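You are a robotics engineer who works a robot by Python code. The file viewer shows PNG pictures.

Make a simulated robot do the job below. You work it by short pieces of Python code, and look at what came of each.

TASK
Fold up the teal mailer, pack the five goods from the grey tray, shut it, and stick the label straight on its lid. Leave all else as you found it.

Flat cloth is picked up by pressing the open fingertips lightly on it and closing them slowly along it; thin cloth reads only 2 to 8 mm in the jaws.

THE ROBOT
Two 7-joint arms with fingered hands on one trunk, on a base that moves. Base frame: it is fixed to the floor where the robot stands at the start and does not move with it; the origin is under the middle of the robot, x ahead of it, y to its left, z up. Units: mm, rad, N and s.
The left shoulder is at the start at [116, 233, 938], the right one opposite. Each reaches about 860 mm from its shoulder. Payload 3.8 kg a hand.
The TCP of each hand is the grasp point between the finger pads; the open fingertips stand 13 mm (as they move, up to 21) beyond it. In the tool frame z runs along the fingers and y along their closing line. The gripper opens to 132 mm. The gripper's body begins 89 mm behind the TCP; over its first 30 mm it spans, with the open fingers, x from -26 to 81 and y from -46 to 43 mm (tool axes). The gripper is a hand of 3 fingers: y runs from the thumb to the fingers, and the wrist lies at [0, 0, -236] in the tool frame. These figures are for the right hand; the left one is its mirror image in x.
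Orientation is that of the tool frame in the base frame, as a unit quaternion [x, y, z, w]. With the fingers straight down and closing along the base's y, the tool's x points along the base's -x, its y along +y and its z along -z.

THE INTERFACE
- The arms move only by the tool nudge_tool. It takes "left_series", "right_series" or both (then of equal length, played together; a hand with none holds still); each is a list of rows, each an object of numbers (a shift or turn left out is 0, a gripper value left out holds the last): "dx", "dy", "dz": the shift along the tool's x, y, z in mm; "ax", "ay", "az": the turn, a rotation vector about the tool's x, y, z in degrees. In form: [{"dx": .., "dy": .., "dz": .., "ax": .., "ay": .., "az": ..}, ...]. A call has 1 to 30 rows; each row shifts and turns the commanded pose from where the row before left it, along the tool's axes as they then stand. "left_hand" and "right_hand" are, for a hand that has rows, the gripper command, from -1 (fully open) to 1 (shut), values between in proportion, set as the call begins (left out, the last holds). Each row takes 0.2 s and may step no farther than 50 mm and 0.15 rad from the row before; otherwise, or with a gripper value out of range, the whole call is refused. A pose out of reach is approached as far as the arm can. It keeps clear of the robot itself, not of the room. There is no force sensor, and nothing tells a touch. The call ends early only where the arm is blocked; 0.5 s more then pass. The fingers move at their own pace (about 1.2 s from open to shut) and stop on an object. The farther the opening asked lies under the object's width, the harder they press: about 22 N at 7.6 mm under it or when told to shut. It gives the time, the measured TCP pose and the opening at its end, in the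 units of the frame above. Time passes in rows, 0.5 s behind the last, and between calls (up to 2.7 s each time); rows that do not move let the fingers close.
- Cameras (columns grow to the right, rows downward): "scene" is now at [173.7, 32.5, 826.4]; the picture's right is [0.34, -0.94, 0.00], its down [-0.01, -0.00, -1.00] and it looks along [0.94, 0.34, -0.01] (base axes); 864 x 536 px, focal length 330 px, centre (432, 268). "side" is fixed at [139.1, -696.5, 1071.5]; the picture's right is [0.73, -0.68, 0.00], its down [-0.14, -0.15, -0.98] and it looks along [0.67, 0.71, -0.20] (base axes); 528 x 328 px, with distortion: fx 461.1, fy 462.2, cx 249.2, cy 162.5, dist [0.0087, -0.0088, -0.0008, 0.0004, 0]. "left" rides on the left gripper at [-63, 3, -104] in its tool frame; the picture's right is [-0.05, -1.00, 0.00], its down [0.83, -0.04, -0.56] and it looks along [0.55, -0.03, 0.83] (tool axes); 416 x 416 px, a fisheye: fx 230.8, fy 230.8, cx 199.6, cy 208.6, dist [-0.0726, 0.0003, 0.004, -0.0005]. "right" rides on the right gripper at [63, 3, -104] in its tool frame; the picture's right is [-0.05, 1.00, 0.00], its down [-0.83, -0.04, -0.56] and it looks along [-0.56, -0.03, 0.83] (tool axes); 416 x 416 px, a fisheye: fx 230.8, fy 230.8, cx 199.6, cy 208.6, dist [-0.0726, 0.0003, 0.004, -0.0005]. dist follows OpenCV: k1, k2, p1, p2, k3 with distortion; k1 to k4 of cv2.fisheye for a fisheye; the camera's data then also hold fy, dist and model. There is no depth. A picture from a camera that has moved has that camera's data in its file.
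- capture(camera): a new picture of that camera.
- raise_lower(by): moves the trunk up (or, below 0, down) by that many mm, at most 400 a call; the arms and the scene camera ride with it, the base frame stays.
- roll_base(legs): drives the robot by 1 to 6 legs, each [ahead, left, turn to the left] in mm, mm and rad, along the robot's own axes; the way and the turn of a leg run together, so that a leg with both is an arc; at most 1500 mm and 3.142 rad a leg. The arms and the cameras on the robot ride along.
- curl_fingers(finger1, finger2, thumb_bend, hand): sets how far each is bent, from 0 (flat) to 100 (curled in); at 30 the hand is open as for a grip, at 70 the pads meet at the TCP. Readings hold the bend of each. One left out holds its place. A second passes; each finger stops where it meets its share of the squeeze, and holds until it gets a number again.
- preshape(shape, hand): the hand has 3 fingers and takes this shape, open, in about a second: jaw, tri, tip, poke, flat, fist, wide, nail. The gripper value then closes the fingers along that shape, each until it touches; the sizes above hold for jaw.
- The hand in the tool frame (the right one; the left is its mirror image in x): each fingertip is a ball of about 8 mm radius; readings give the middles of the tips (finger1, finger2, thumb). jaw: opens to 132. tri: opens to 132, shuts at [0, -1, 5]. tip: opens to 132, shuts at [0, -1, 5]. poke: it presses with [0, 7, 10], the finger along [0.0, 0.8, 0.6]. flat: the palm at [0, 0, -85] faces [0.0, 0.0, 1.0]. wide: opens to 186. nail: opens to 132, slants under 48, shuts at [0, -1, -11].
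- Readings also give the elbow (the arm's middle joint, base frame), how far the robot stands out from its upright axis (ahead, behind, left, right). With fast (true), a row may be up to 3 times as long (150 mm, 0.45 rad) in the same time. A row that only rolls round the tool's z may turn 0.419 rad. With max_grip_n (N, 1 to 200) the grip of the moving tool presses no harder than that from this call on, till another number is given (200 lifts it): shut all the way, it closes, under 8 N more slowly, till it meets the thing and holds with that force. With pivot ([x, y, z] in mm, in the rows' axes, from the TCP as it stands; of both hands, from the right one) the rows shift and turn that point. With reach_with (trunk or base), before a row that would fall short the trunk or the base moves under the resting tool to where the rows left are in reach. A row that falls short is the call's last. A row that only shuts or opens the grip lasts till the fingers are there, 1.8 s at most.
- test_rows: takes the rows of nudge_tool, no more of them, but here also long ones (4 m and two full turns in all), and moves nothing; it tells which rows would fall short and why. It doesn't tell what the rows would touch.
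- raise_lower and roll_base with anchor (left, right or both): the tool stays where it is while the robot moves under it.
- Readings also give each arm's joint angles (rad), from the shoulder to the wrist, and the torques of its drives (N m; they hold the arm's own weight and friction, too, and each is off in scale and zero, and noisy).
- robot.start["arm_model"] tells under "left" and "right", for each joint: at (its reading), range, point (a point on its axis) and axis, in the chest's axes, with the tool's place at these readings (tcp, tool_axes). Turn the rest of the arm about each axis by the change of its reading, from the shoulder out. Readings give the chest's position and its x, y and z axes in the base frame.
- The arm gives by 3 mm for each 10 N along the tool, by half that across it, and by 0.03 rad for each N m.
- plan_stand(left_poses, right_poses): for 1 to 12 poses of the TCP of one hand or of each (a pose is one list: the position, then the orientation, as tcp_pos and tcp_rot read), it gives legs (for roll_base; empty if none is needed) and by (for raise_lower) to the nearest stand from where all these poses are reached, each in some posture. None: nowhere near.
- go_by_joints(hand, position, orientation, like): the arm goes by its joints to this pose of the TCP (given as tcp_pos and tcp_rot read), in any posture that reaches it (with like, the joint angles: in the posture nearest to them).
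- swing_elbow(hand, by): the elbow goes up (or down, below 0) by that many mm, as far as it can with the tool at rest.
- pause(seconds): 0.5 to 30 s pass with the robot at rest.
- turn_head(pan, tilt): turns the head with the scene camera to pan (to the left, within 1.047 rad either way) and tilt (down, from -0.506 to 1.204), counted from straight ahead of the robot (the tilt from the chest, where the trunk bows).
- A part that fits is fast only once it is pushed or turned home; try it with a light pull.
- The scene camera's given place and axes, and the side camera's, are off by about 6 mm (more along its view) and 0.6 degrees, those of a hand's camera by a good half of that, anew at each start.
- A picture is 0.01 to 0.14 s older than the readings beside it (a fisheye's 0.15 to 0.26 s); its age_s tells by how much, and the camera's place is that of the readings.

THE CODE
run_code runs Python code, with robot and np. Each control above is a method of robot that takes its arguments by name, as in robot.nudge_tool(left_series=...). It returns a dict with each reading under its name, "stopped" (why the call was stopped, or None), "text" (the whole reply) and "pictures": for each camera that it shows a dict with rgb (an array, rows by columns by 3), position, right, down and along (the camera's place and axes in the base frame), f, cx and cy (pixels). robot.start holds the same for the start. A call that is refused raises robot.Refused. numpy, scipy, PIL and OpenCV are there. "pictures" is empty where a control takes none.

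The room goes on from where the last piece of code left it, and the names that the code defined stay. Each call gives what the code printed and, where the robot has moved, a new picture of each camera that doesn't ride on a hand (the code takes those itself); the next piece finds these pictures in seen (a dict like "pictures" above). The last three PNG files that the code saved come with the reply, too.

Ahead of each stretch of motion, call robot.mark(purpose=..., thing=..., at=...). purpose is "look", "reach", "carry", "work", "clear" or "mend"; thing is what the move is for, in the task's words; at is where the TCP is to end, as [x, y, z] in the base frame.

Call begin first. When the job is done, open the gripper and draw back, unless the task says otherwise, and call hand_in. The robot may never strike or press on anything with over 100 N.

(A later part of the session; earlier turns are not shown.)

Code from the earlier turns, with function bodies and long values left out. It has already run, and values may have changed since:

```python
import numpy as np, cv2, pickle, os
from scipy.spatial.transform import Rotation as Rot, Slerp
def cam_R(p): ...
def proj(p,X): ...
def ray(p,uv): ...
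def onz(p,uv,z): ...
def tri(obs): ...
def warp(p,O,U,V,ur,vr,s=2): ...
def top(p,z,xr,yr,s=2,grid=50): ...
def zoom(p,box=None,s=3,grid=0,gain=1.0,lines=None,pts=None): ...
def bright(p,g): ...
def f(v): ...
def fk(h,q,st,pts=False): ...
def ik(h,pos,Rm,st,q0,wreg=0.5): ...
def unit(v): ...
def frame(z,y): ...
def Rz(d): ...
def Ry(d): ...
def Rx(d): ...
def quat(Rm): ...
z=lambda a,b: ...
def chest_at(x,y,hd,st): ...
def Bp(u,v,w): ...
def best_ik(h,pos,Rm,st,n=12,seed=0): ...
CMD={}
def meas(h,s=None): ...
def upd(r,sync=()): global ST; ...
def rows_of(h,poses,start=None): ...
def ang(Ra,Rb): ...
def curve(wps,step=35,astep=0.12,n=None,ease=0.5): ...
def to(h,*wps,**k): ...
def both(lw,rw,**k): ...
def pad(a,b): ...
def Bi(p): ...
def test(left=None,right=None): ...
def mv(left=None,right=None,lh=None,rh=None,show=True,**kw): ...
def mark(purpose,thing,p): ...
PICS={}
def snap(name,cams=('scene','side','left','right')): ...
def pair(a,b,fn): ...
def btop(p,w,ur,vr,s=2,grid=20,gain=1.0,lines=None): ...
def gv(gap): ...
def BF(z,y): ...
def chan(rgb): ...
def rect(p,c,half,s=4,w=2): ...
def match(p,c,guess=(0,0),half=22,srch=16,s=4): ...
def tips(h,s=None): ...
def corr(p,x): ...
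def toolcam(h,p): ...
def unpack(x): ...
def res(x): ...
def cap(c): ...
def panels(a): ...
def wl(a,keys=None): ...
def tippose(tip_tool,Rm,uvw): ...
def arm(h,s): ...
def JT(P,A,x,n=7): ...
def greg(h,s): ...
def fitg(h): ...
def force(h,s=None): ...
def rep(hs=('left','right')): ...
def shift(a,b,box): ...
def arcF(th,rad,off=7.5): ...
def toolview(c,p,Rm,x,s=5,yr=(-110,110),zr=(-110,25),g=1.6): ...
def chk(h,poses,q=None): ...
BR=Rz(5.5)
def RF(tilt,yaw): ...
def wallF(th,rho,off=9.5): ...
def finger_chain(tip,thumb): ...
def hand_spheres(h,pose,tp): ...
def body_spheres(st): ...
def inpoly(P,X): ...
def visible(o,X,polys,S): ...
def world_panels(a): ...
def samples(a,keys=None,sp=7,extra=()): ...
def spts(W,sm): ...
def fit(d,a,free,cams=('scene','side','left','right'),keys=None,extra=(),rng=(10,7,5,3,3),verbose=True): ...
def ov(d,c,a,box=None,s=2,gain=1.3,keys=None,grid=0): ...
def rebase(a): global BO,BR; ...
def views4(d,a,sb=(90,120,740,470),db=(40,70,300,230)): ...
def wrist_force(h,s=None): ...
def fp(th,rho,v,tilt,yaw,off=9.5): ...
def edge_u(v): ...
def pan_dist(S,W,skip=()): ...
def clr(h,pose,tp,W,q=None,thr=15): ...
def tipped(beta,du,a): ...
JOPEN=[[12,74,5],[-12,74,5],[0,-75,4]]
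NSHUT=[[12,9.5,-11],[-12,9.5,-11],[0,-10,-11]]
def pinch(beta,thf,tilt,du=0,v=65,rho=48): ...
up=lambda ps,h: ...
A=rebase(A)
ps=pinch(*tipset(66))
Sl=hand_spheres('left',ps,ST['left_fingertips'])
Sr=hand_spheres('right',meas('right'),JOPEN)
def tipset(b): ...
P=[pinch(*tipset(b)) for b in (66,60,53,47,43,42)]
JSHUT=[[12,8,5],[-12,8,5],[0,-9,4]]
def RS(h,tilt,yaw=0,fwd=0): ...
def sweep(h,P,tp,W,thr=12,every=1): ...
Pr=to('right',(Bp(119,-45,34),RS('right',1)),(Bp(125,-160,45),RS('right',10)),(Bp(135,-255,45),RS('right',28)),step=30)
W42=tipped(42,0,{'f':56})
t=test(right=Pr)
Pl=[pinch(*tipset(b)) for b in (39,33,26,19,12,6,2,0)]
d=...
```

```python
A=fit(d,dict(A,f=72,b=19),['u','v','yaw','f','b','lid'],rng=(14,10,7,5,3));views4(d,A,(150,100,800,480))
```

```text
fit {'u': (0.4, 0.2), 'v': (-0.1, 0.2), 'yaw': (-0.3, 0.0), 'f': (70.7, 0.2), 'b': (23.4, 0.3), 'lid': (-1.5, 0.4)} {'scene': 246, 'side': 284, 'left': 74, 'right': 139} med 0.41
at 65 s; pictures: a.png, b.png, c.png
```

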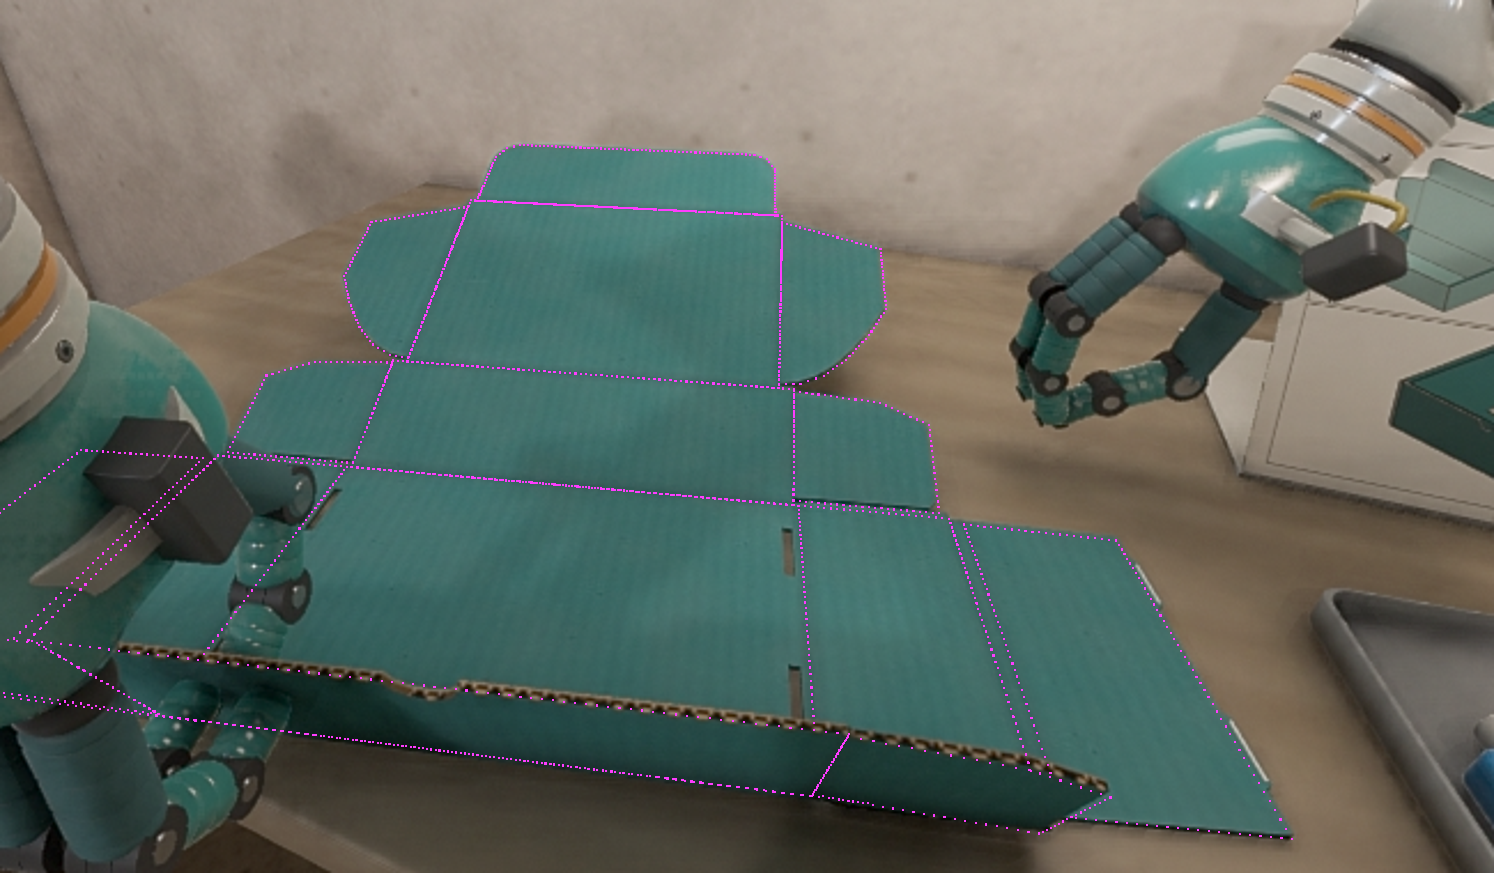

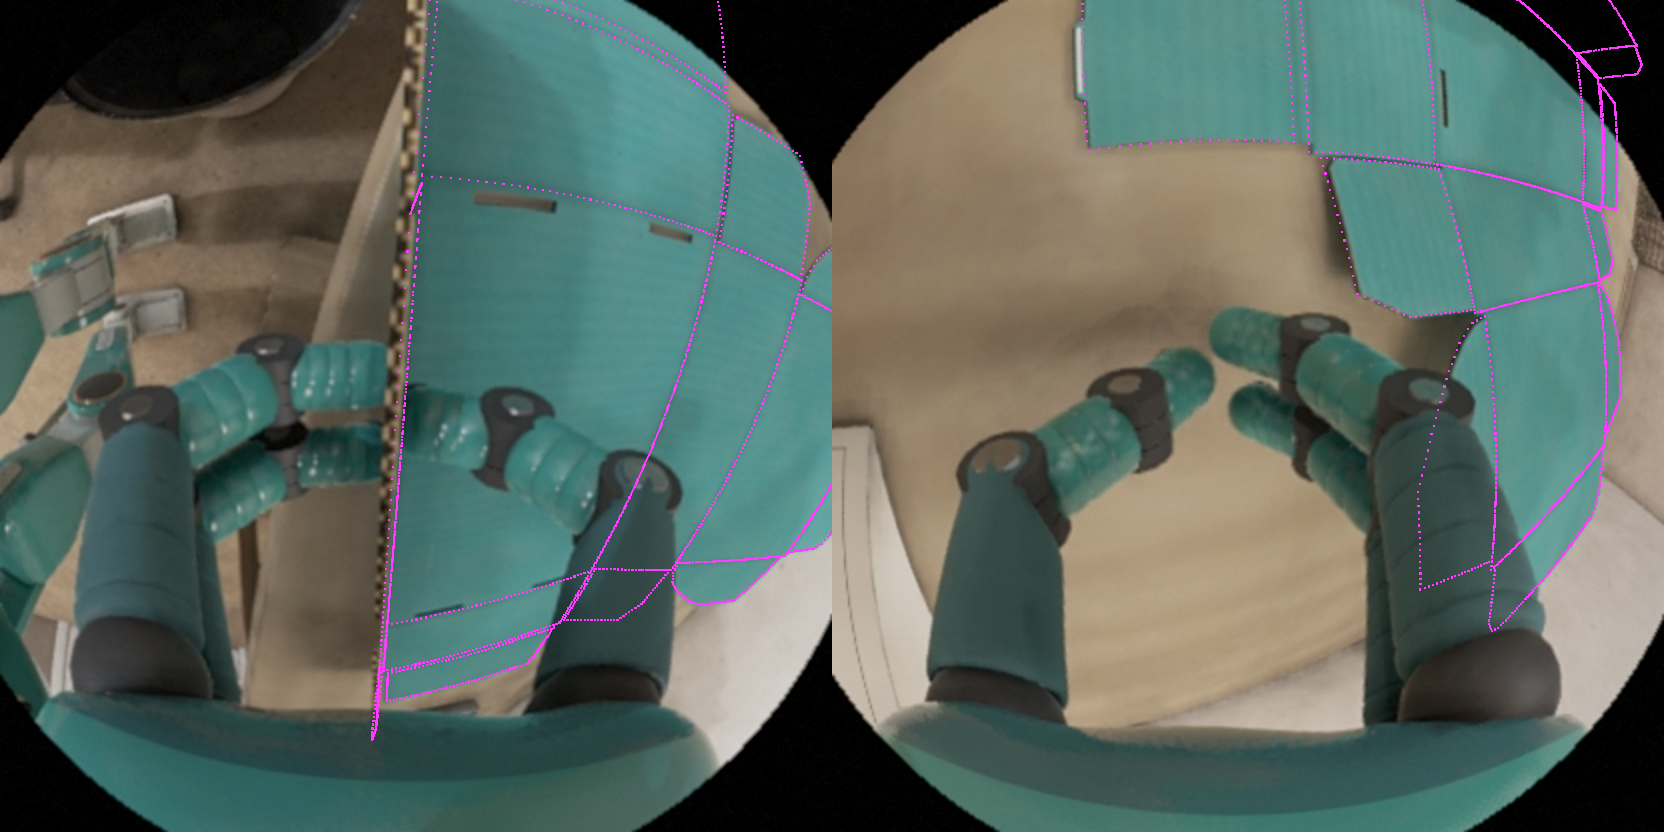

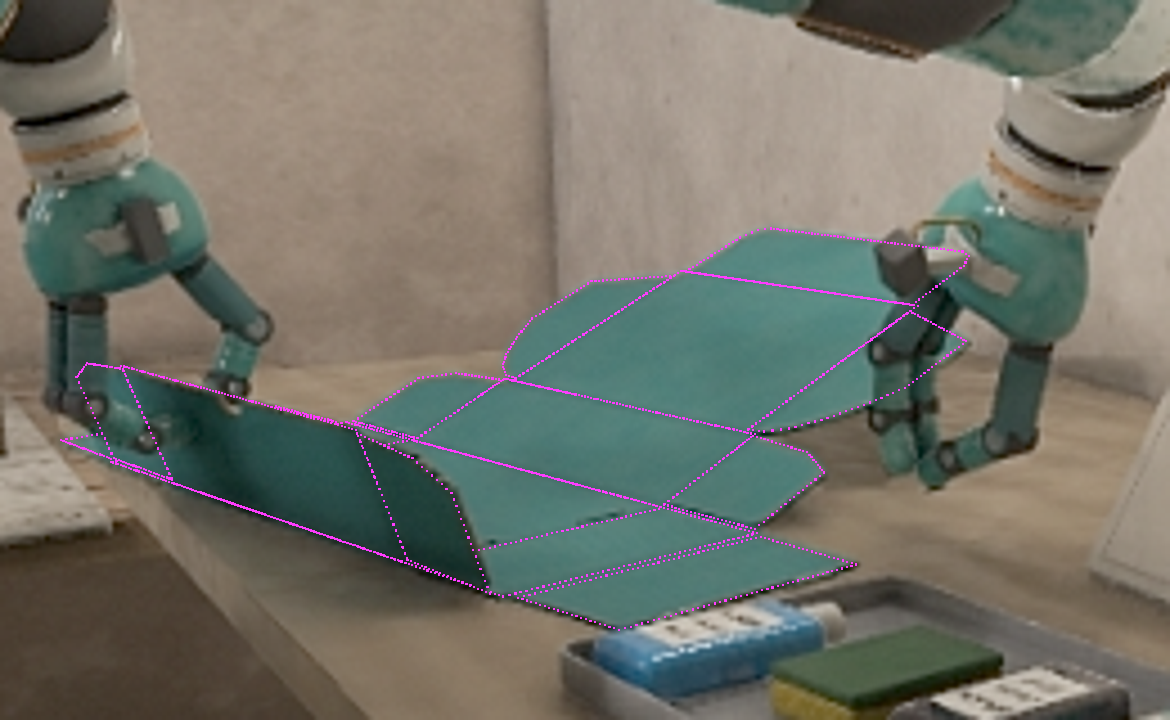

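```python
A=rebase(A)
def lidpt(th,r,off):
    t=np.radians(th);return 76+r*np.cos(t)+off*np.sin(t),1.2+r*np.sin(t)-off*np.cos(t)
def Rlid(th,z,flip=1):
    t=np.radians(th);n=np.array([-np.sin(t),0,np.cos(t)]);return BR@frame(z,n*flip)
def J(g): return [[12,g/2+8.5,5],[-12,g/2+8.5,5],[0,-g/2-8.7,4.4]]
g=45
def rod(th,r,v,z,roll=None,off=10):
    u,w=lidpt(th,r,off);return tippose(J(g)[2],Rlid(th if roll is None else roll,z),(u,v,w))
q=np.array(ST['right_joint angles'])
for th,r,v,z,ro in ((20,97,-165,(0,.87,-.5),15),(22,97,-106,(0,.87,-.5),18),(50,92,-104,(0,.87,-.5),40),(90,88,-104,(0.1,.87,-.5),75),(128,86,-104,(0.15,.85,-.55),105)):
    ps=rod(th,r,v,z,ro);q=chk('right',[ps],q);print(th,clr('right',ps,J(g),world_panels({'f':67,'b':max(th,23)}),q))
print()
for fw,yw,tl,u0,v0 in ((38,0,0,-25,35),(36,-15,0,-25,35),(36,-30,0,-22,35),(30,-30,0,-25,40)):
    Rm=RS('left',tl,yw,fw);ps=(Bp(u0,v0,16),Rm);P=to('left',(Bp(u0-50,v0,110),Slerp([0,1],Rot.from_matrix([CMD['left'][1],Rm]))(0.6).as_matrix()),ps)
    q=chk('left',P);print([Bi(ps[0]+Rm@np.array(t)).round().tolist() for t in JOPEN],clr('left',ps,JOPEN,world_panels({'f':67,'b':126}),q))
```

```text
BO [675.29 289.52 800.2 ] yaw 3.16
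right q [ 1.05  0.59 -0.71  0.82  2.05 -1.22 -1.84] maxerr 0.0 margin 0.78 j 4 elbow [ 575. -144. 1030.] wrist [856. -60. 971.]
20 {'dr': (np.float64(11.3), 'th.14')}
right q [ 1.08  0.51 -0.74  0.85  2.01 -1.13 -1.81] maxerr 0.0 margin 0.82 j 4 elbow [ 580. -119. 1026.] wrist [850.  -1. 974.]
22 {'lid': (np.float64(1.8), 'th.14'), 'dr': (np.float64(-3.2), 'th.3')}
right q [ 0.98  0.63 -0.71  1.21  1.93 -1.07 -2.  ] maxerr 0.0 margin 0.93 j 5 elbow [ 561. -165. 1018.] wrist [ 813.   -5. 1005.]
50 {'b': (np.float64(12.2), 'th.14'), 'lid': (np.float64(0.2), 'th.14'), 'dr': (np.float64(-7.1), 'th.3')}
right q [ 0.78  0.77 -0.67  1.68  1.72 -0.88 -2.28] maxerr 0.0 margin 0.72 j 7 elbow [ 512. -225.  998.] wrist [ 724.  -14. 1014.]
90 {'b': (np.float64(8.8), 'th.14'), 'ebr': (np.float64(14.2), 'th.14'), 'lid': (np.float64(0.2), 'th.14'), 'dr': (np.float64(-3.5), 'th.1')}
right q [ 0.65  0.85 -0.72  1.91  1.5  -0.77 -2.55] maxerr 0.0 margin 0.46 j 7 elbow [ 478. -255.  991.] wrist [658. -16. 997.]
128 {'b': (np.float64(7.2), 'th.14'), 'ebr': (np.float64(12.9), 'th.14'), 'lid': (np.float64(0.3), 'th.14'), 'dr': (np.float64(-2.9), 'body1')}

left q [ 0.84  0.76 -1.15  2.24 -2.86  1.59  3.  ] maxerr 6.2 margin 0.0 j 4 elbow [443. 608. 996.] wrist [ 510.  317. 1008.]
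[[-12.0, -39.0, 19.0], [-31.0, -39.0, 5.0], [-23.0, 110.0, 13.0]] {'base': (np.float64(-6.2), 'f2.14'), 'f': (np.float64(6.2), 'f2.0'), 'ol': (np.float64(5.7), 'th.14'), 'table': (np.float64(-3.6), 'f2.14')}
left q [ 1.05  0.95 -1.4   2.27 -2.77  1.28  3.  ] maxerr 0.0 margin 0.0 j 7 elbow [ 465.  640. 1070.] wrist [ 512.  352. 1007.]
[[-32.0, -40.0, 19.0], [-51.0, -35.0, 5.0], [-3.0, 107.0, 13.0]] {'base': (np.float64(-5.9), 'f2.14'), 'f': (np.float64(4.5), 'f2.1'), 'ol': (np.float64(7.8), 'th.14'), 'table': (np.float64(-3.4), 'f2.14')}
left q [ 1.16  1.06 -1.52  2.25 -2.71  0.97  2.82] maxerr 0.0 margin 0.04 j 4 elbow [ 463.  659. 1112.] wrist [ 527.  386. 1007.]
[[-48.0, -35.0, 19.0], [-65.0, -26.0, 5.0], [18.0, 99.0, 13.0]] {'base': (np.float64(-5.9), 'f2.14'), 'f': (np.float64(-2.1), 'body10'), 'efl': (np.float64(13.4), 'body10'), 'tuck': (np.float64(6.3), 'body9'), 'ol': (np.float64(14.5), 'th.14'), 'table': (np.float64(-3.4), 'f2.14')}
left q [ 1.25  1.06 -1.56  2.22 -2.53  0.98  2.76] maxerr 0.0 margin 0.06 j 4 elbow [ 476.  652. 1130.] wrist [ 543.  381. 1021.]
[[-51.0, -31.0, 18.0], [-69.0, -20.0, 6.0], [14.0, 104.0, 13.0]] {'base': (np.float64(-5.2), 'f2.14'), 'f': (np.float64(-1.5), 'body10'), 'efl': (np.float64(12.6), 'body10'), 'lid': (np.float64(8.9), 'body12'), 'tuck': (np.float64(-12.8), 'body9'), 'ol': (np.float64(10.0), 'th.14'), 'table': (np.float64(-2.6), 'f2.14')}
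at 65 s; pictures: none, as the robot has not moved
```

```python
d1=PICS['p1']
cBL=tri([(d1['side'],np.array([282,196])),(d1['scene'],np.array([571,260]))])[0];cTL=tri([(d1['side'],np.array([339.5,68.5])),(d1['scene'],np.array([610,110]))])[0]
print(cBL,cTL)
ce=np.array([-0.2,-0.98,0]);CARD=np.array([cBL,cTL,cTL+420*ce,cBL+420*ce,cBL])
TRAY=np.array([[722,-40,835],[562,-25,835],[530,-385,835],[690,-400,835],[722,-40,835.]])
def WP(a): return dict(world_panels(a),card=CARD,tray=TRAY)
PS=[[12,9,5],[-12,9,5],[0,-9.5,4.3]];PC=np.array([0,0,4.6])
def lidgrip(th,r,v,a,c,off=0):
    t=np.radians(th);dd=np.array([np.cos(t),0,np.sin(t)]);n=np.array([-np.sin(t),0,np.cos(t)])
    z=a*dd+c*n+np.array([0,np.sqrt(1-a*a-c*c),0]);u,w=lidpt(th,r,off);return tippose(PC,BR@frame(z,n),(u,v,w))
TH_=[23,50,90,128]
def lg(th): return lidgrip(th,np.interp(th,TH_,[98,97,95,93]),-108,np.interp(th,TH_,[-.1,-.2,-.33,-.38]),np.interp(th,TH_,[-.42,-.3,-.12,.02]))
q=np.array(ST['right_joint angles'])
pre=lidgrip(23,98,-180,-.1,-.42,-6)
for ps,tp,th in [(pre,J(44),23),(lidgrip(23,98,-108,-.1,-.42,-6),J(44),23)]+[(lg(th),PS,th) for th in (23,50,70,90,110,128)]:
    q=chk('right',[ps],q);print(th,{k:(float(v[0]),v[1]) for k,v in clr('right',ps,tp,WP({'f':67,'b':th}),q,20).items()})
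ps=pinch(0,69,22);q=chk('left',[ps]);print(clr('left',ps,NSHUT,WP({'f':69,'b':128}),q,30))
```

```text
[832.02 -62.6  802.22] [ 973.03  -94.59 1063.93]
right q [ 0.97  0.61 -0.62  0.83  2.09 -1.21 -2.03] maxerr 0.0 margin 0.77 j 5 elbow [ 559. -163. 1014.] wrist [843. -99. 948.]
23 {'card': (2.9, 'body9'), 'table': (10.0, 'th.9')}
right q [ 1.    0.52 -0.67  0.87  2.04 -1.09 -1.94] maxerr 0.0 margin 0.82 j 5 elbow [ 566. -131. 1008.] wrist [840. -27. 948.]
23 {'lid': (15.0, 'th.14'), 'dr': (11.9, 'th.14'), 'table': (10.0, 'th.9')}
right q [ 1.01  0.5  -0.67  0.83  2.05 -1.1  -1.97] maxerr 0.0 margin 0.79 j 4 elbow [ 567. -126. 1008.] wrist [842. -27. 942.]
23 {'b': (5.7, 'f1.14'), 'ebr': (11.0, 'f1.14'), 'lid': (-1.7, 'f1.14'), 'dr': (-1.3, 'th.14'), 'table': (11.8, 'th.4')}
right q [ 0.87  0.58 -0.57  1.14  2.   -1.03 -2.3 ] maxerr 0.0 margin 0.7 j 7 elbow [ 538. -164.  986.] wrist [807. -36. 959.]
50 {'b': (5.1, 'f1.14'), 'ebr': (9.2, 'f1.14'), 'lid': (-1.2, 'f1.14'), 'dr': (-1.1, 'f1.14')}
right q [ 0.77  0.62 -0.53  1.34  1.95 -0.99 -2.55] maxerr 0.0 margin 0.46 j 7 elbow [ 516. -186.  973.] wrist [777. -40. 969.]
70 {'b': (4.6, 'f1.14'), 'ebr': (8.0, 'f1.14'), 'lid': (-1.0, 'f2.14'), 'dr': (-1.0, 'f1.14')}
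right q [ 0.68  0.66 -0.5   1.53  1.87 -0.94 -2.77] maxerr 0.0 margin 0.23 j 7 elbow [ 492. -206.  963.] wrist [741. -41. 976.]
90 {'b': (4.2, 'f1.14'), 'ebr': (6.9, 'f1.14'), 'lid': (-0.9, 'f2.14'), 'dr': (-0.9, 'f1.14')}
right q [ 0.5   0.53 -0.32  1.69  1.63 -1.02 -3.  ] maxerr 0.0 margin 0.0 j 7 elbow [ 442. -191.  918.] wrist [698. -43. 967.]
110 {'b': (3.7, 'f1.14'), 'ebr': (6.0, 'f1.14'), 'lid': (-0.8, 'f2.14'), 'dr': (-0.8, 'f1.14')}
right q [ 0.56  0.85 -0.71  1.91  1.57 -0.54 -3.  ] maxerr 20.8 margin 0.0 j 7 elbow [ 455. -263.  978.] wrist [642. -30. 969.]
128 {'b': (3.2, 'f1.14'), 'ebr': (5.3, 'f1.14'), 'lid': (-0.8, 'f2.14'), 'dr': (-0.8, 'f1.14')}
left q [ 1.55  0.96 -1.83  2.41 -2.4   1.28  1.96] maxerr 0.0 margin 0.1 j 4 elbow [ 520.  611. 1187.] wrist [ 493.  345. 1055.]
{'f': (np.float64(-0.7), 'th.14'), 'tuck': (np.float64(25.3), 'body7')}
at 65 s; pictures: none, as the robot has not moved
```

```python
def lidgrip(th,r,v,a,c,off=0,lag=0):
    t=np.radians(th);dd=np.array([np.cos(t),0,np.sin(t)]);n=np.array([-np.sin(t),0,np.cos(t)])
    z=a*dd+c*n+np.array([0,np.sqrt(1-a*a-c*c),0]);u,w=lidpt(th,r,off)
    return tippose(PC,BR@frame(z,n)@Rz(lag),(u,v,w))
def lg(th):
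    f=lambda y:np.interp(th,TH_,y)
    return lidgrip(th,f([98,97,95,93]),-108,f([0,-.18,-.38,-.42]),f([-.45,-.33,-.1,.2]),0,f([0,0,7,18]))
pre=lidgrip(23,98,-178,.12,-.5,-6);ins=lidgrip(23,98,-108,0,-.45,-5)
P1=to('right',pre,ins,step=22,astep=0.11)
sweep('right',P1,J(44),WP({'f':70,'b':23}),30)
ths=[23,25,29,35,42,50,58,66,74,82,90,98,106,113,119,124,127,128]
P2=[lg(t) for t in ths]
q=chk('right',P1);q=chk('right',P2,q)
for th in (50,90,128): print(th,{k:(float(v[0]),v[1]) for k,v in clr('right',lg(th),PS,WP({'f':67,'b':th}),None,20).items()})
print(len(P1),max(ang(P2[i][1],P2[i+1][1]) for i in range(len(P2)-1)))
test(right=P1+P2)
```

```text
right {'table': (8.6, 'th.9', 12), 'ebr': (24.7, 'th.3', 12), 'dr': (11.9, 'th.8', 12), 'b': (24.4, 'th.14', 12), 'lid': (16.0, 'th.14', 12)} q [ 0.92  0.57 -0.69  1.05  2.02 -0.92 -1.82]
right q [ 0.92  0.57 -0.69  1.05  2.02 -0.92 -1.82] maxerr 0.0 margin 0.83 j 6 elbow [ 550. -155.  996.] wrist [815. -26. 944.]
right q [ 0.62  0.77 -0.6   1.78  1.7  -0.87 -2.84] maxerr 0.0 margin 0.16 j 7 elbow [ 473. -239.  971.] wrist [687. -32. 984.]
50 {'b': (5.0, 'f1.14'), 'ebr': (9.4, 'f1.14'), 'lid': (-1.3, 'f1.14'), 'dr': (-1.1, 'f1.14')}
90 {'b': (6.1, 'f1.14'), 'ebr': (8.5, 'f1.14'), 'lid': (-2.4, 'f2.14'), 'dr': (-0.4, 'th.14')}
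128 {'b': (8.5, 'f1.14'), 'ebr': (10.0, 'f1.14'), 'lid': (-5.0, 'f2.14'), 'dr': (-2.7, 'f2.13')}
13 0.14919248946846586
every row is in reach
right fingertips at the last pose, as now bent (base frame): [[700.0, 178.0, 863.0], [691.0, 189.0, 882.0], [706.0, 183.0, 876.0]]
at 65 s; pictures: scene, side
```

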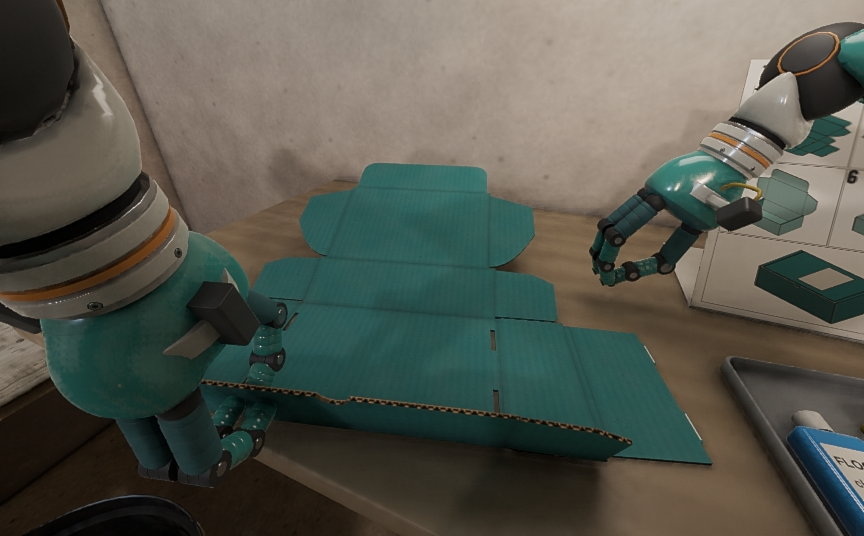

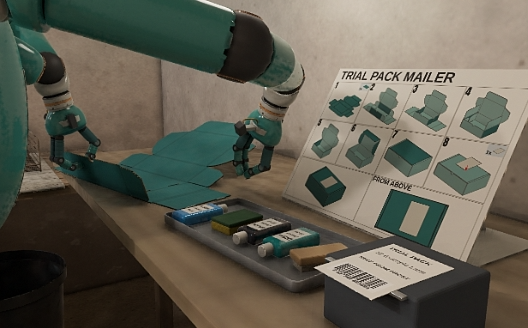

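```python
Pl=to('left',up(pinch(0,70,21),-2),n=len(P1))
mark('reach','teal mailer lid',P1[-1][0]);mv(Pl,P1,rh=gv(44))
d=snap('p22');pair(ov(d,'right',A),ov(d,'scene',A,(440,160,800,380),2.3),'a.png')
```

```text
t 67.8 stopped: None chest [241.7, 175.1, 1178.2]
left box [-90.4  65.5  36.4] err [-1.   0.5  2.5] fkerr [-0.4  0.1  2.8] rot [-0.3  0.2  0. ] F [ 0.3 -0.3  1.8] gap 0.0 nail [76.0, 76.0, 88.0]
   tips [[-99.9, 78.0, 44.4], [-99.2, 53.5, 44.9], [-86.5, 65.3, 51.2]] tool [[-12.5, 6.0, -10.9], [12.0, 5.2, -11.0], [0.2, -8.9, -12.4]] q [1.573, 0.969, -1.834, 2.405, -2.37, 1.246, 1.951]
right box [ 163.7 -113.8   45.6] err [ 0.2 -1.7 -0.4] fkerr [ 0.2 -0.2 -0.5] rot [-0.2  0.1  0.1] F [-0.4 -0.5 -2.2] gap 44.0 jaw [57.0, 57.0, 57.0]
   tips [[143.6, -96.5, 63.6], [165.3, -96.0, 72.6], [175.7, -124.3, 18.1]] tool [[11.4, 29.6, 4.4], [-12.0, 29.7, 4.9], [-0.4, -31.5, 4.2]] q [0.923, 0.571, -0.684, 1.045, 2.011, -0.92, -1.817]
at 68 s; pictures: scene, side, a.png
```

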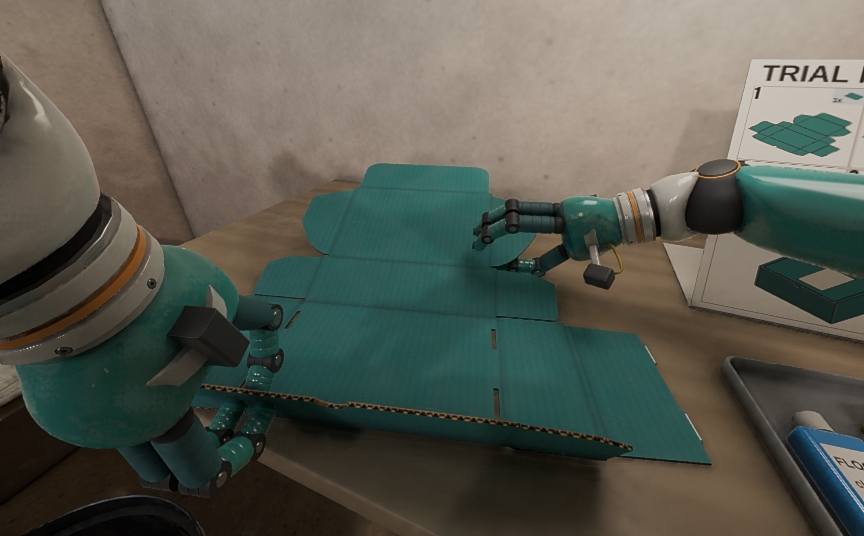

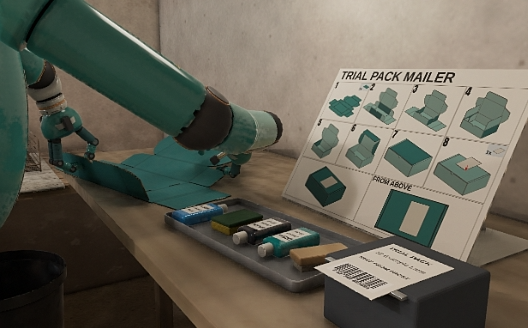

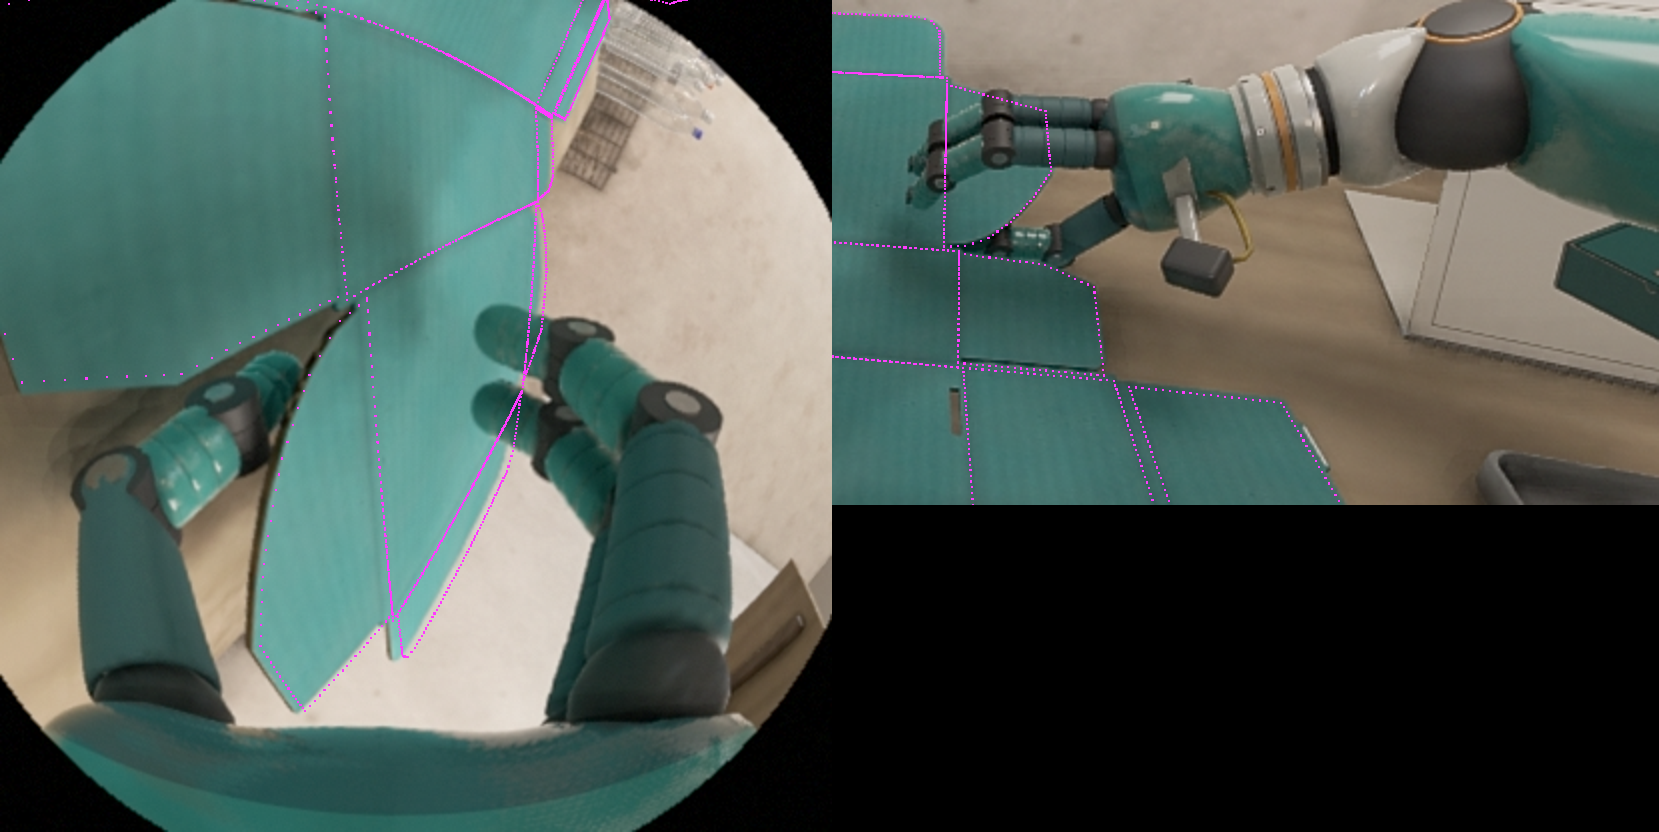

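```python
mv(None,[lg(25)]*2,rh=1,max_grip_n=14,show=False);mv(None,[lg(25)],show=True)
P=to('right',*[lg(t) for t in (35,50,70,90)],step=14,astep=0.12,ease=0.4)
mark('work','teal mailer back wall and lid',lg(128)[0]);mv(None,P)
d=snap('p23');A=fit(d,dict(A,b=90,lid=0),['u','v','yaw','f','b','lid'],rng=(14,10,7,5,3));views4(d,A,(100,0,800,480),(30,30,300,230))
```

```text
t 69.3 stopped: None chest [241.7, 175.1, 1178.2]
left box [-90.4  65.5  36.4] err [-1.   0.5  2.5] fkerr [-0.4  0.1  2.8] rot [-0.3  0.2  0. ] F [ 0.3 -0.7  1.3] gap 0.0 nail [76.0, 76.0, 88.0]
   tips [[-99.9, 78.0, 44.4], [-99.2, 53.5, 44.9], [-86.5, 65.3, 51.2]] tool [[-12.5, 6.0, -10.9], [12.0, 5.2, -11.0], [0.2, -8.9, -12.4]] q [1.573, 0.969, -1.834, 2.405, -2.37, 1.246, 1.951]
right box [ 164.4 -112.9   43.5] err [ 0.5 -0.8 -1. ] fkerr [ 0.4 -1.  -0.7] rot [-0.1  0.2  0. ] F [-0.2 -0.3 -2.3] gap 12.2 jaw [68.0, 69.0, 64.0]
   tips [[150.5, -103.7, 45.4], [171.6, -103.9, 54.1], [172.4, -117.9, 26.4]] tool [[11.7, 11.0, 5.1], [-11.1, 9.8, 5.0], [0.0, -19.1, 3.9]] q [0.918, 0.56, -0.668, 1.026, 2.016, -0.932, -1.878]
t 72.0 stopped: None chest [241.4, 175.0, 1178.2]
left box [-91.2  65.1  36.2] err [-1.8  0.1  2.3] fkerr [-1.8  0.9  2.8] rot [-0.1 -0.   0.1] F [-2.6  2.9  3.4] gap 0.0 nail [76.0, 76.0, 88.0]
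   tips [[-100.8, 77.6, 44.2], [-100.0, 53.1, 44.6], [-87.4, 64.9, 51.0]] tool [[-12.5, 6.0, -10.9], [12.0, 5.2, -11.0], [0.2, -8.9, -12.4]] q [1.569, 0.97, -1.836, 2.412, -2.382, 1.253, 1.958]
right box [  76.4 -113.8   97.9] err [ 0.8 -1.6 -0. ] fkerr [ 1.1 -1.6  0.6] rot [ 0.2 -0.3 -0. ] F [ 3.5 -3.7 -1.6] gap 4.6 jaw [74.0, 73.0, 65.0]
   tips [[76.1, -115.2, 85.5], [77.0, -106.1, 108.2], [91.4, -113.8, 95.6]] tool [[12.0, -0.8, 3.4], [-12.4, 1.2, 3.3], [0.4, -15.0, 2.4]] q [0.731, 0.712, -0.576, 1.538, 1.887, -0.92, -2.623]
fit {'u': (3.6, 0.2), 'v': (1.1, 0.2), 'yaw': (-1.4, 0.1), 'f': (66.6, 0.2), 'b': (89.0, 0.4), 'lid': (-3.5, 0.5)} {'scene': 184, 'side': 173, 'left': 67, 'right': 130} med 0.75
at 72 s; pictures: scene, side, a.png, b.png, c.png
```

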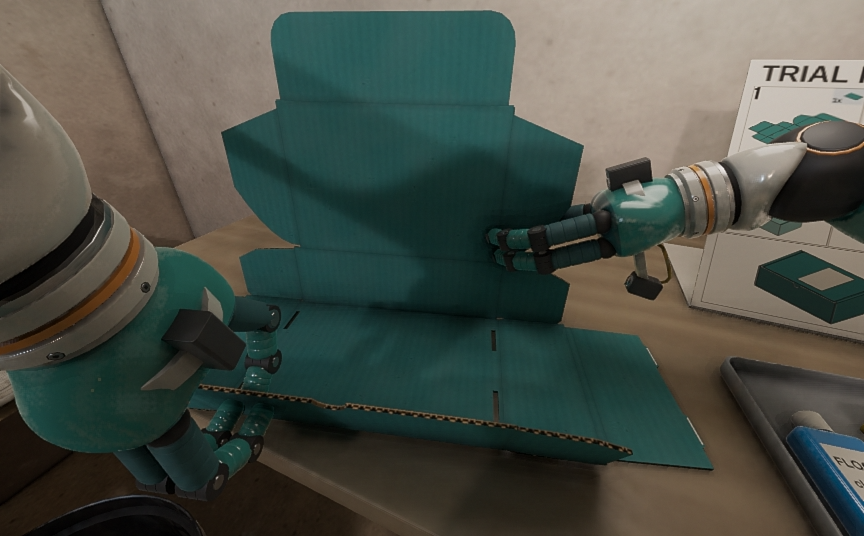

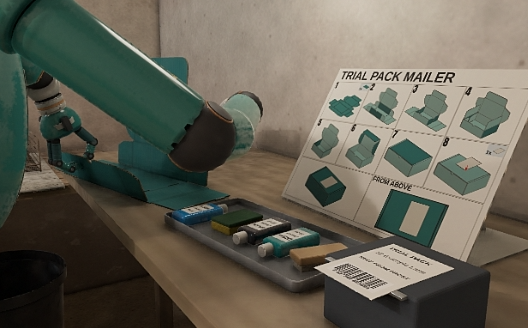

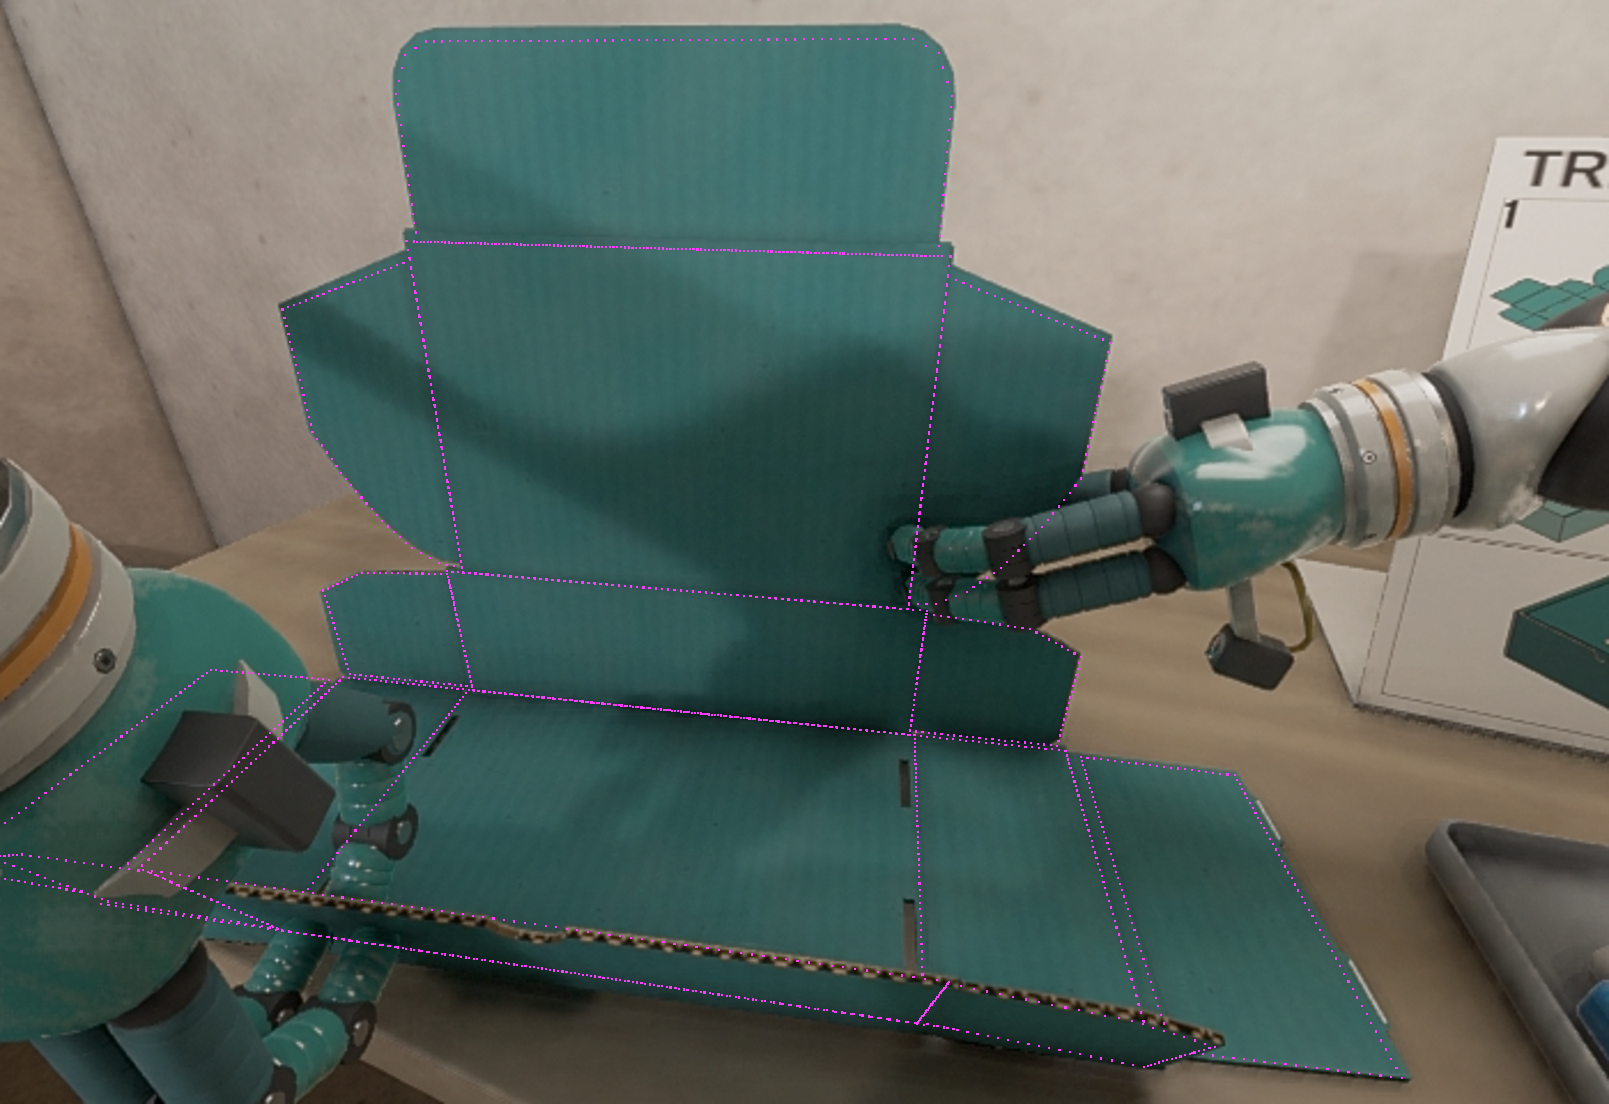

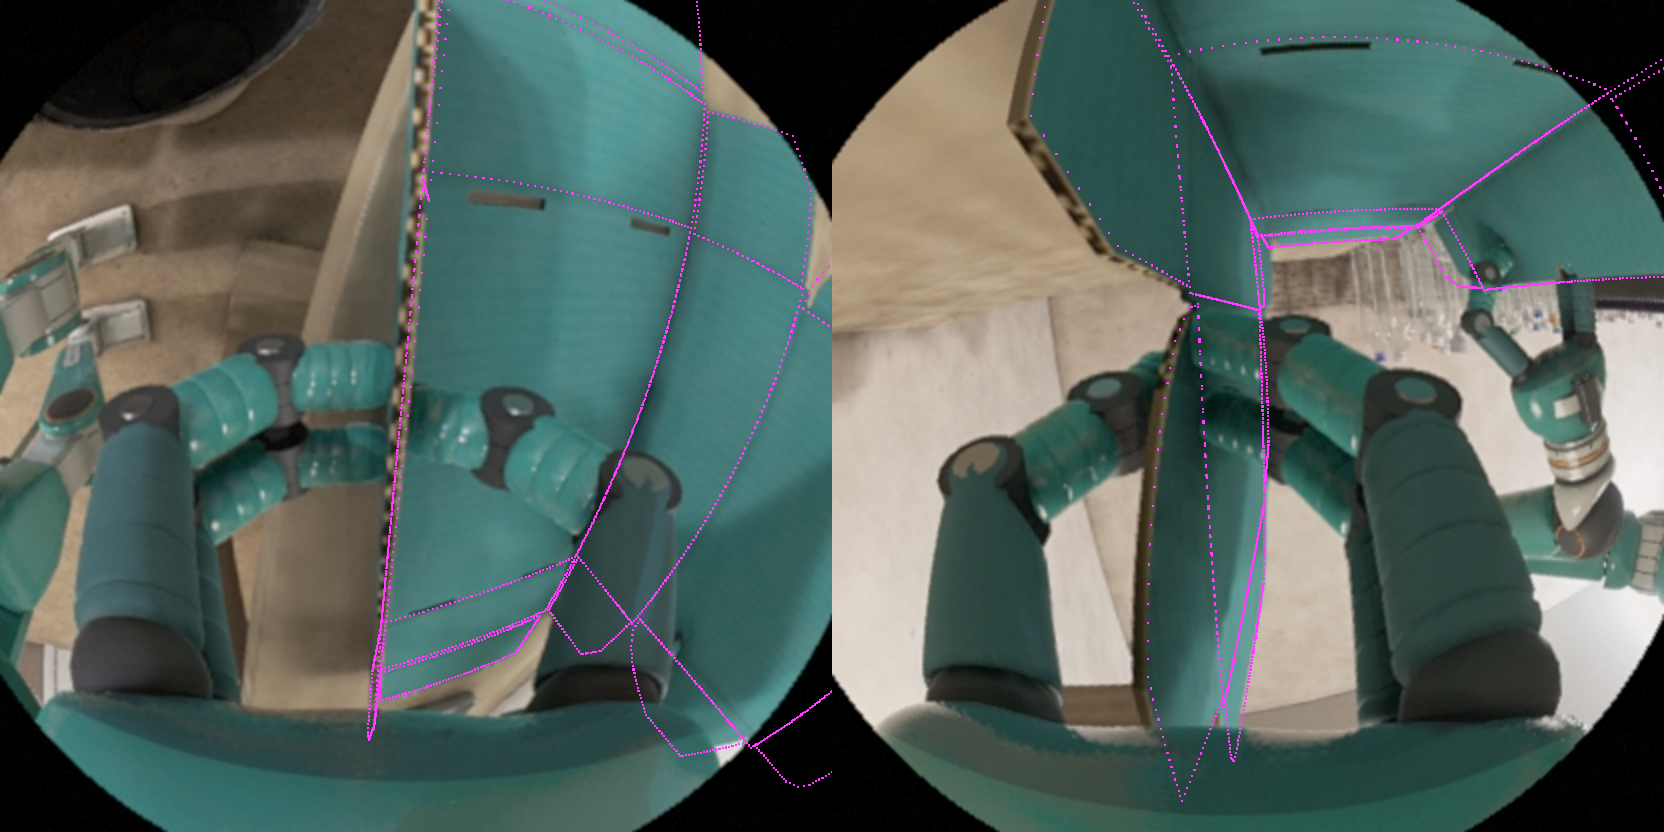

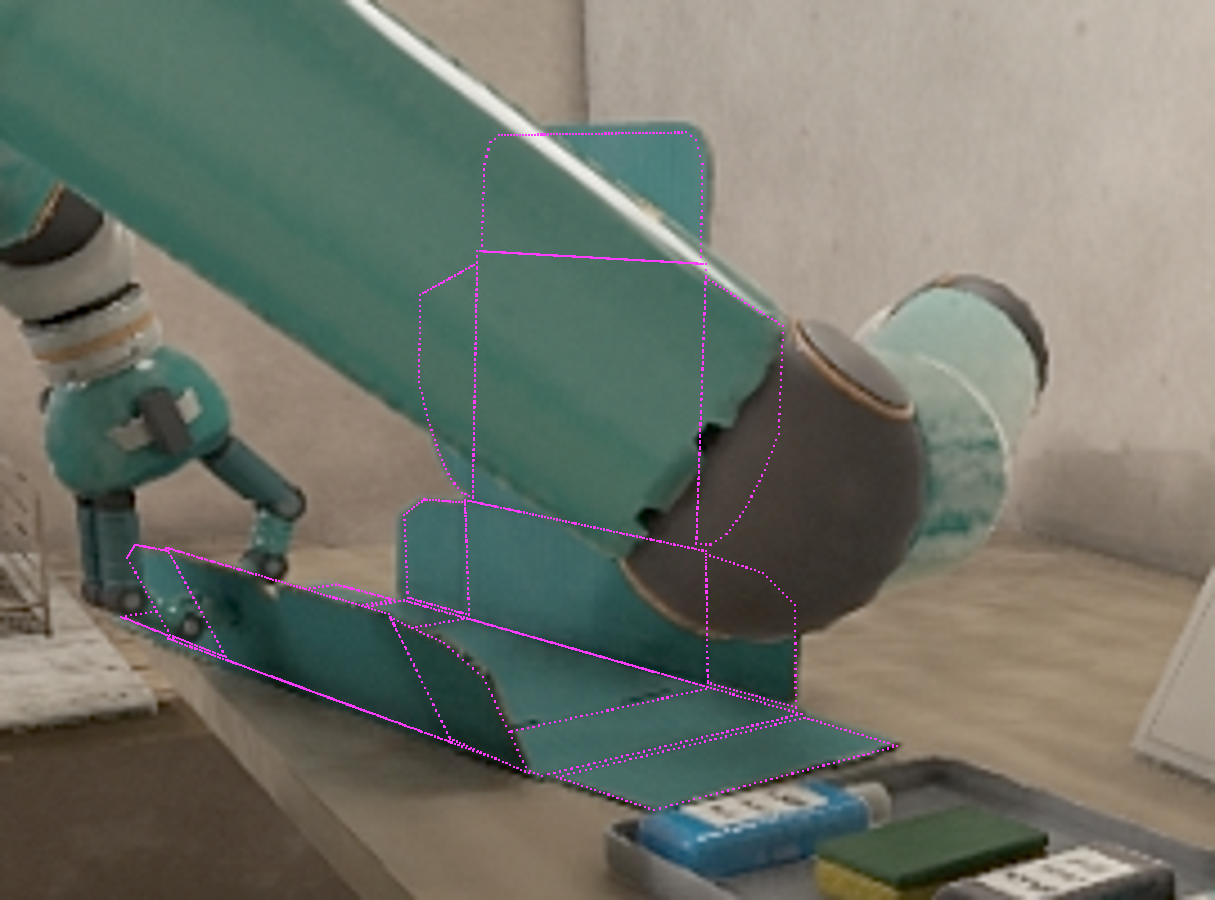

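```python
src=open('lib4.py').read()
def panels(a):
    g=lambda k:np.radians(a.get(k,0.));out={};e3=np.array([0,0,1.]);w0=np.array([0,0,a.get('w',1.1)])
    def child(o,d,n,t): return o,d*np.cos(t)+n*np.sin(t),n*np.cos(t)-d*np.sin(t)
    def poly(o,d,s,P): return np.array([o+d*x+s*y for x,y in P+P[:1]])
    U=np.array([1.,0,0]);Vv=np.array([0,1.,0]);LL=a.get('LL',151)
    out['base']=poly(w0,U,Vv,[(-76,-120),(76,-120),(76,120),(-76,120)])
    for nm,sg in (('f',-1),('b',1)):
        o,d,n=child(w0+sg*76.3*U,sg*U,e3,g(nm));H=73 if nm=='f' else 73.5
        out[nm]=poly(o,d,Vv,[(0,-117.5),(H,-117.5),(H,117.5),(0,117.5)])
        for s_,sv in (('l',1),('r',-1)):
            o2,d2,n2=child(o+sv*117.5*Vv,sv*Vv,n,g('e'+nm+s_))
            out['e'+nm+s_]=poly(o2,d2,d,[(0,2.5),(72,2.5),(72,55),(47,67.5),(0,71)])
        if nm=='b':
            o2,d2,n2=child(o+d*H,d,n,g('lid'));out['lid']=poly(o2,d2,Vv,[(0,-109),(LL,-109),(LL,109),(0,109)])
            o3,d3,n3=child(o2+d2*LL,d2,n2,g('tuck'));out['tuck']=poly(o3,d3,Vv,[(0,-104.5),(50,-103),(61,-98),(66,-87),(66,87),(61,98),(50,103),(0,104.5)])
            for s_,sv in (('l',1),('r',-1)):
                o3,d3,n3=child(o2+sv*109*Vv,sv*Vv,n2,g('d'+s_))
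                out['d'+s_]=poly(o3,d3,d2,[(0,2.5),(12,4),(25,11),(38,24),(52,44),(63.5,66),(63.5,120),(0,LL-8)])
    for s_,sv in (('l',1),('r',-1)):
        o,d,n=child(w0+sv*120*Vv,sv*Vv,e3,g('o'+s_));out['o'+s_]=poly(o,d,U,[(0,-76),(74,-76),(74,76),(0,76)])
        o,d,n=child(o+74*d,d,n,g('s'+s_));out['s'+s_]=poly(o,d,U,[(0,-72.5),(6.5,-72.5),(6.5,72.5),(0,72.5)])
        o,d,n=child(o+6.5*d,d,n,g('i'+s_));out['i'+s_]=poly(o,d,U,[(0,-72.5),(70.5,-70.5),(70.5,70.5),(0,72.5)])
    return out
a_=fit(d,dict(A,LL=151),['u','v','yaw','f','b','lid','pitch','roll','z'],rng=(6,4,3))
A=rebase(A)
TH_=[23,50,90,135]
def lg(th):
    f=lambda y:np.interp(th,TH_,y)
    return lidgrip(th,f([98,97,94.5,91]),-108,f([0,-.18,-.38,-.42]),f([-.45,-.33,-.1,.26]),0,f([0,0,7,22]))
P=to('right',*[lg(t) for t in (105,120,135)],step=14,astep=0.12,ease=0.5)
chk('right',P);t=test(right=P);print(clr('left',meas('left'),NSHUT,WP({'f':67,'b':132}),None,30))
if t['text'].startswith('every row'):
    mv(None,P)
    d=snap('p24');a_=fit(d,dict(A,b=128,lid=-3),['u','v','yaw','f','b','lid'],rng=(14,10,7,5,3));ov(d,'side',a_,(30,30,300,230),4).save('a.png')
```

```text
fit {'u': (1.7, 0.2), 'v': (-0.4, 0.2), 'yaw': (-0.9, 0.0), 'f': (70.7, 0.2), 'b': (88.2, 0.2), 'lid': (-5.0, 0.3), 'pitch': (-1.2, 0.1), 'roll': (-0.2, 0.0), 'z': (-0.8, 0.1)} {'scene': 242, 'side': 187, 'left': 67, 'right': 134} med 0.48
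BO [678.87 290.82 800.2 ] yaw 1.73
right q [ 0.61  0.79 -0.64  1.83  1.62 -0.81 -2.79] maxerr 0.0 margin 0.21 j 7 elbow [ 469. -246.  974.] wrist [673. -27. 982.]
every row is in reach
right fingertips at the last pose, as now bent (base frame): [[698.0, 176.0, 857.0], [689.0, 188.0, 875.0], [708.0, 183.0, 871.0]]
{'f': (np.float64(-4.2), 'th.14'), 'lid': (np.float64(20.5), 'body0'), 'tuck': (np.float64(7.4), 'body7')}
t 73.8 stopped: None chest [240.9, 174.2, 1177.2]
left box [-96.6  61.5  36.1] err [-1.9 -0.   2.2] fkerr [-1.1  0.3  1.6] rot [-0.  -0.1  0.1] F [-1.3  2.4  2.2] gap 0.0 nail [76.0, 76.0, 88.0]
   tips [[-106.4, 73.8, 44.1], [-105.0, 49.3, 44.5], [-92.7, 61.4, 50.9]] tool [[-12.5, 6.0, -10.9], [12.0, 5.2, -11.0], [0.2, -8.9, -12.4]] q [1.567, 0.969, -1.836, 2.409, -2.384, 1.253, 1.958]
right box [  10.6 -112.5   70.7] err [-0.5 -0.5  2.9] fkerr [ 0.1 -0.6  2.4] rot [ 0.2 -0.7  0.5] F [-2.5 -5.9  6.9] gap 4.6 jaw [74.0, 71.0, 66.0]
   tips [[15.6, -115.3, 59.6], [3.1, -103.1, 76.3], [22.3, -109.7, 73.9]] tool [[12.0, -0.8, 3.4], [-11.5, 4.7, 4.7], [-0.3, -12.2, 2.2]] q [0.611, 0.801, -0.646, 1.827, 1.632, -0.799, -2.806]
fit {'u': (-0.0, 0.2), 'v': (-1.4, 0.3), 'yaw': (0.4, 0.0), 'f': (66.5, 0.2), 'b': (135.0, 0.2), 'lid': (-12.8, 0.3)} {'scene': 113, 'side': 159, 'left': 69, 'right': 78} med 0.69
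at 74 s; pictures: scene, side, a.png
```

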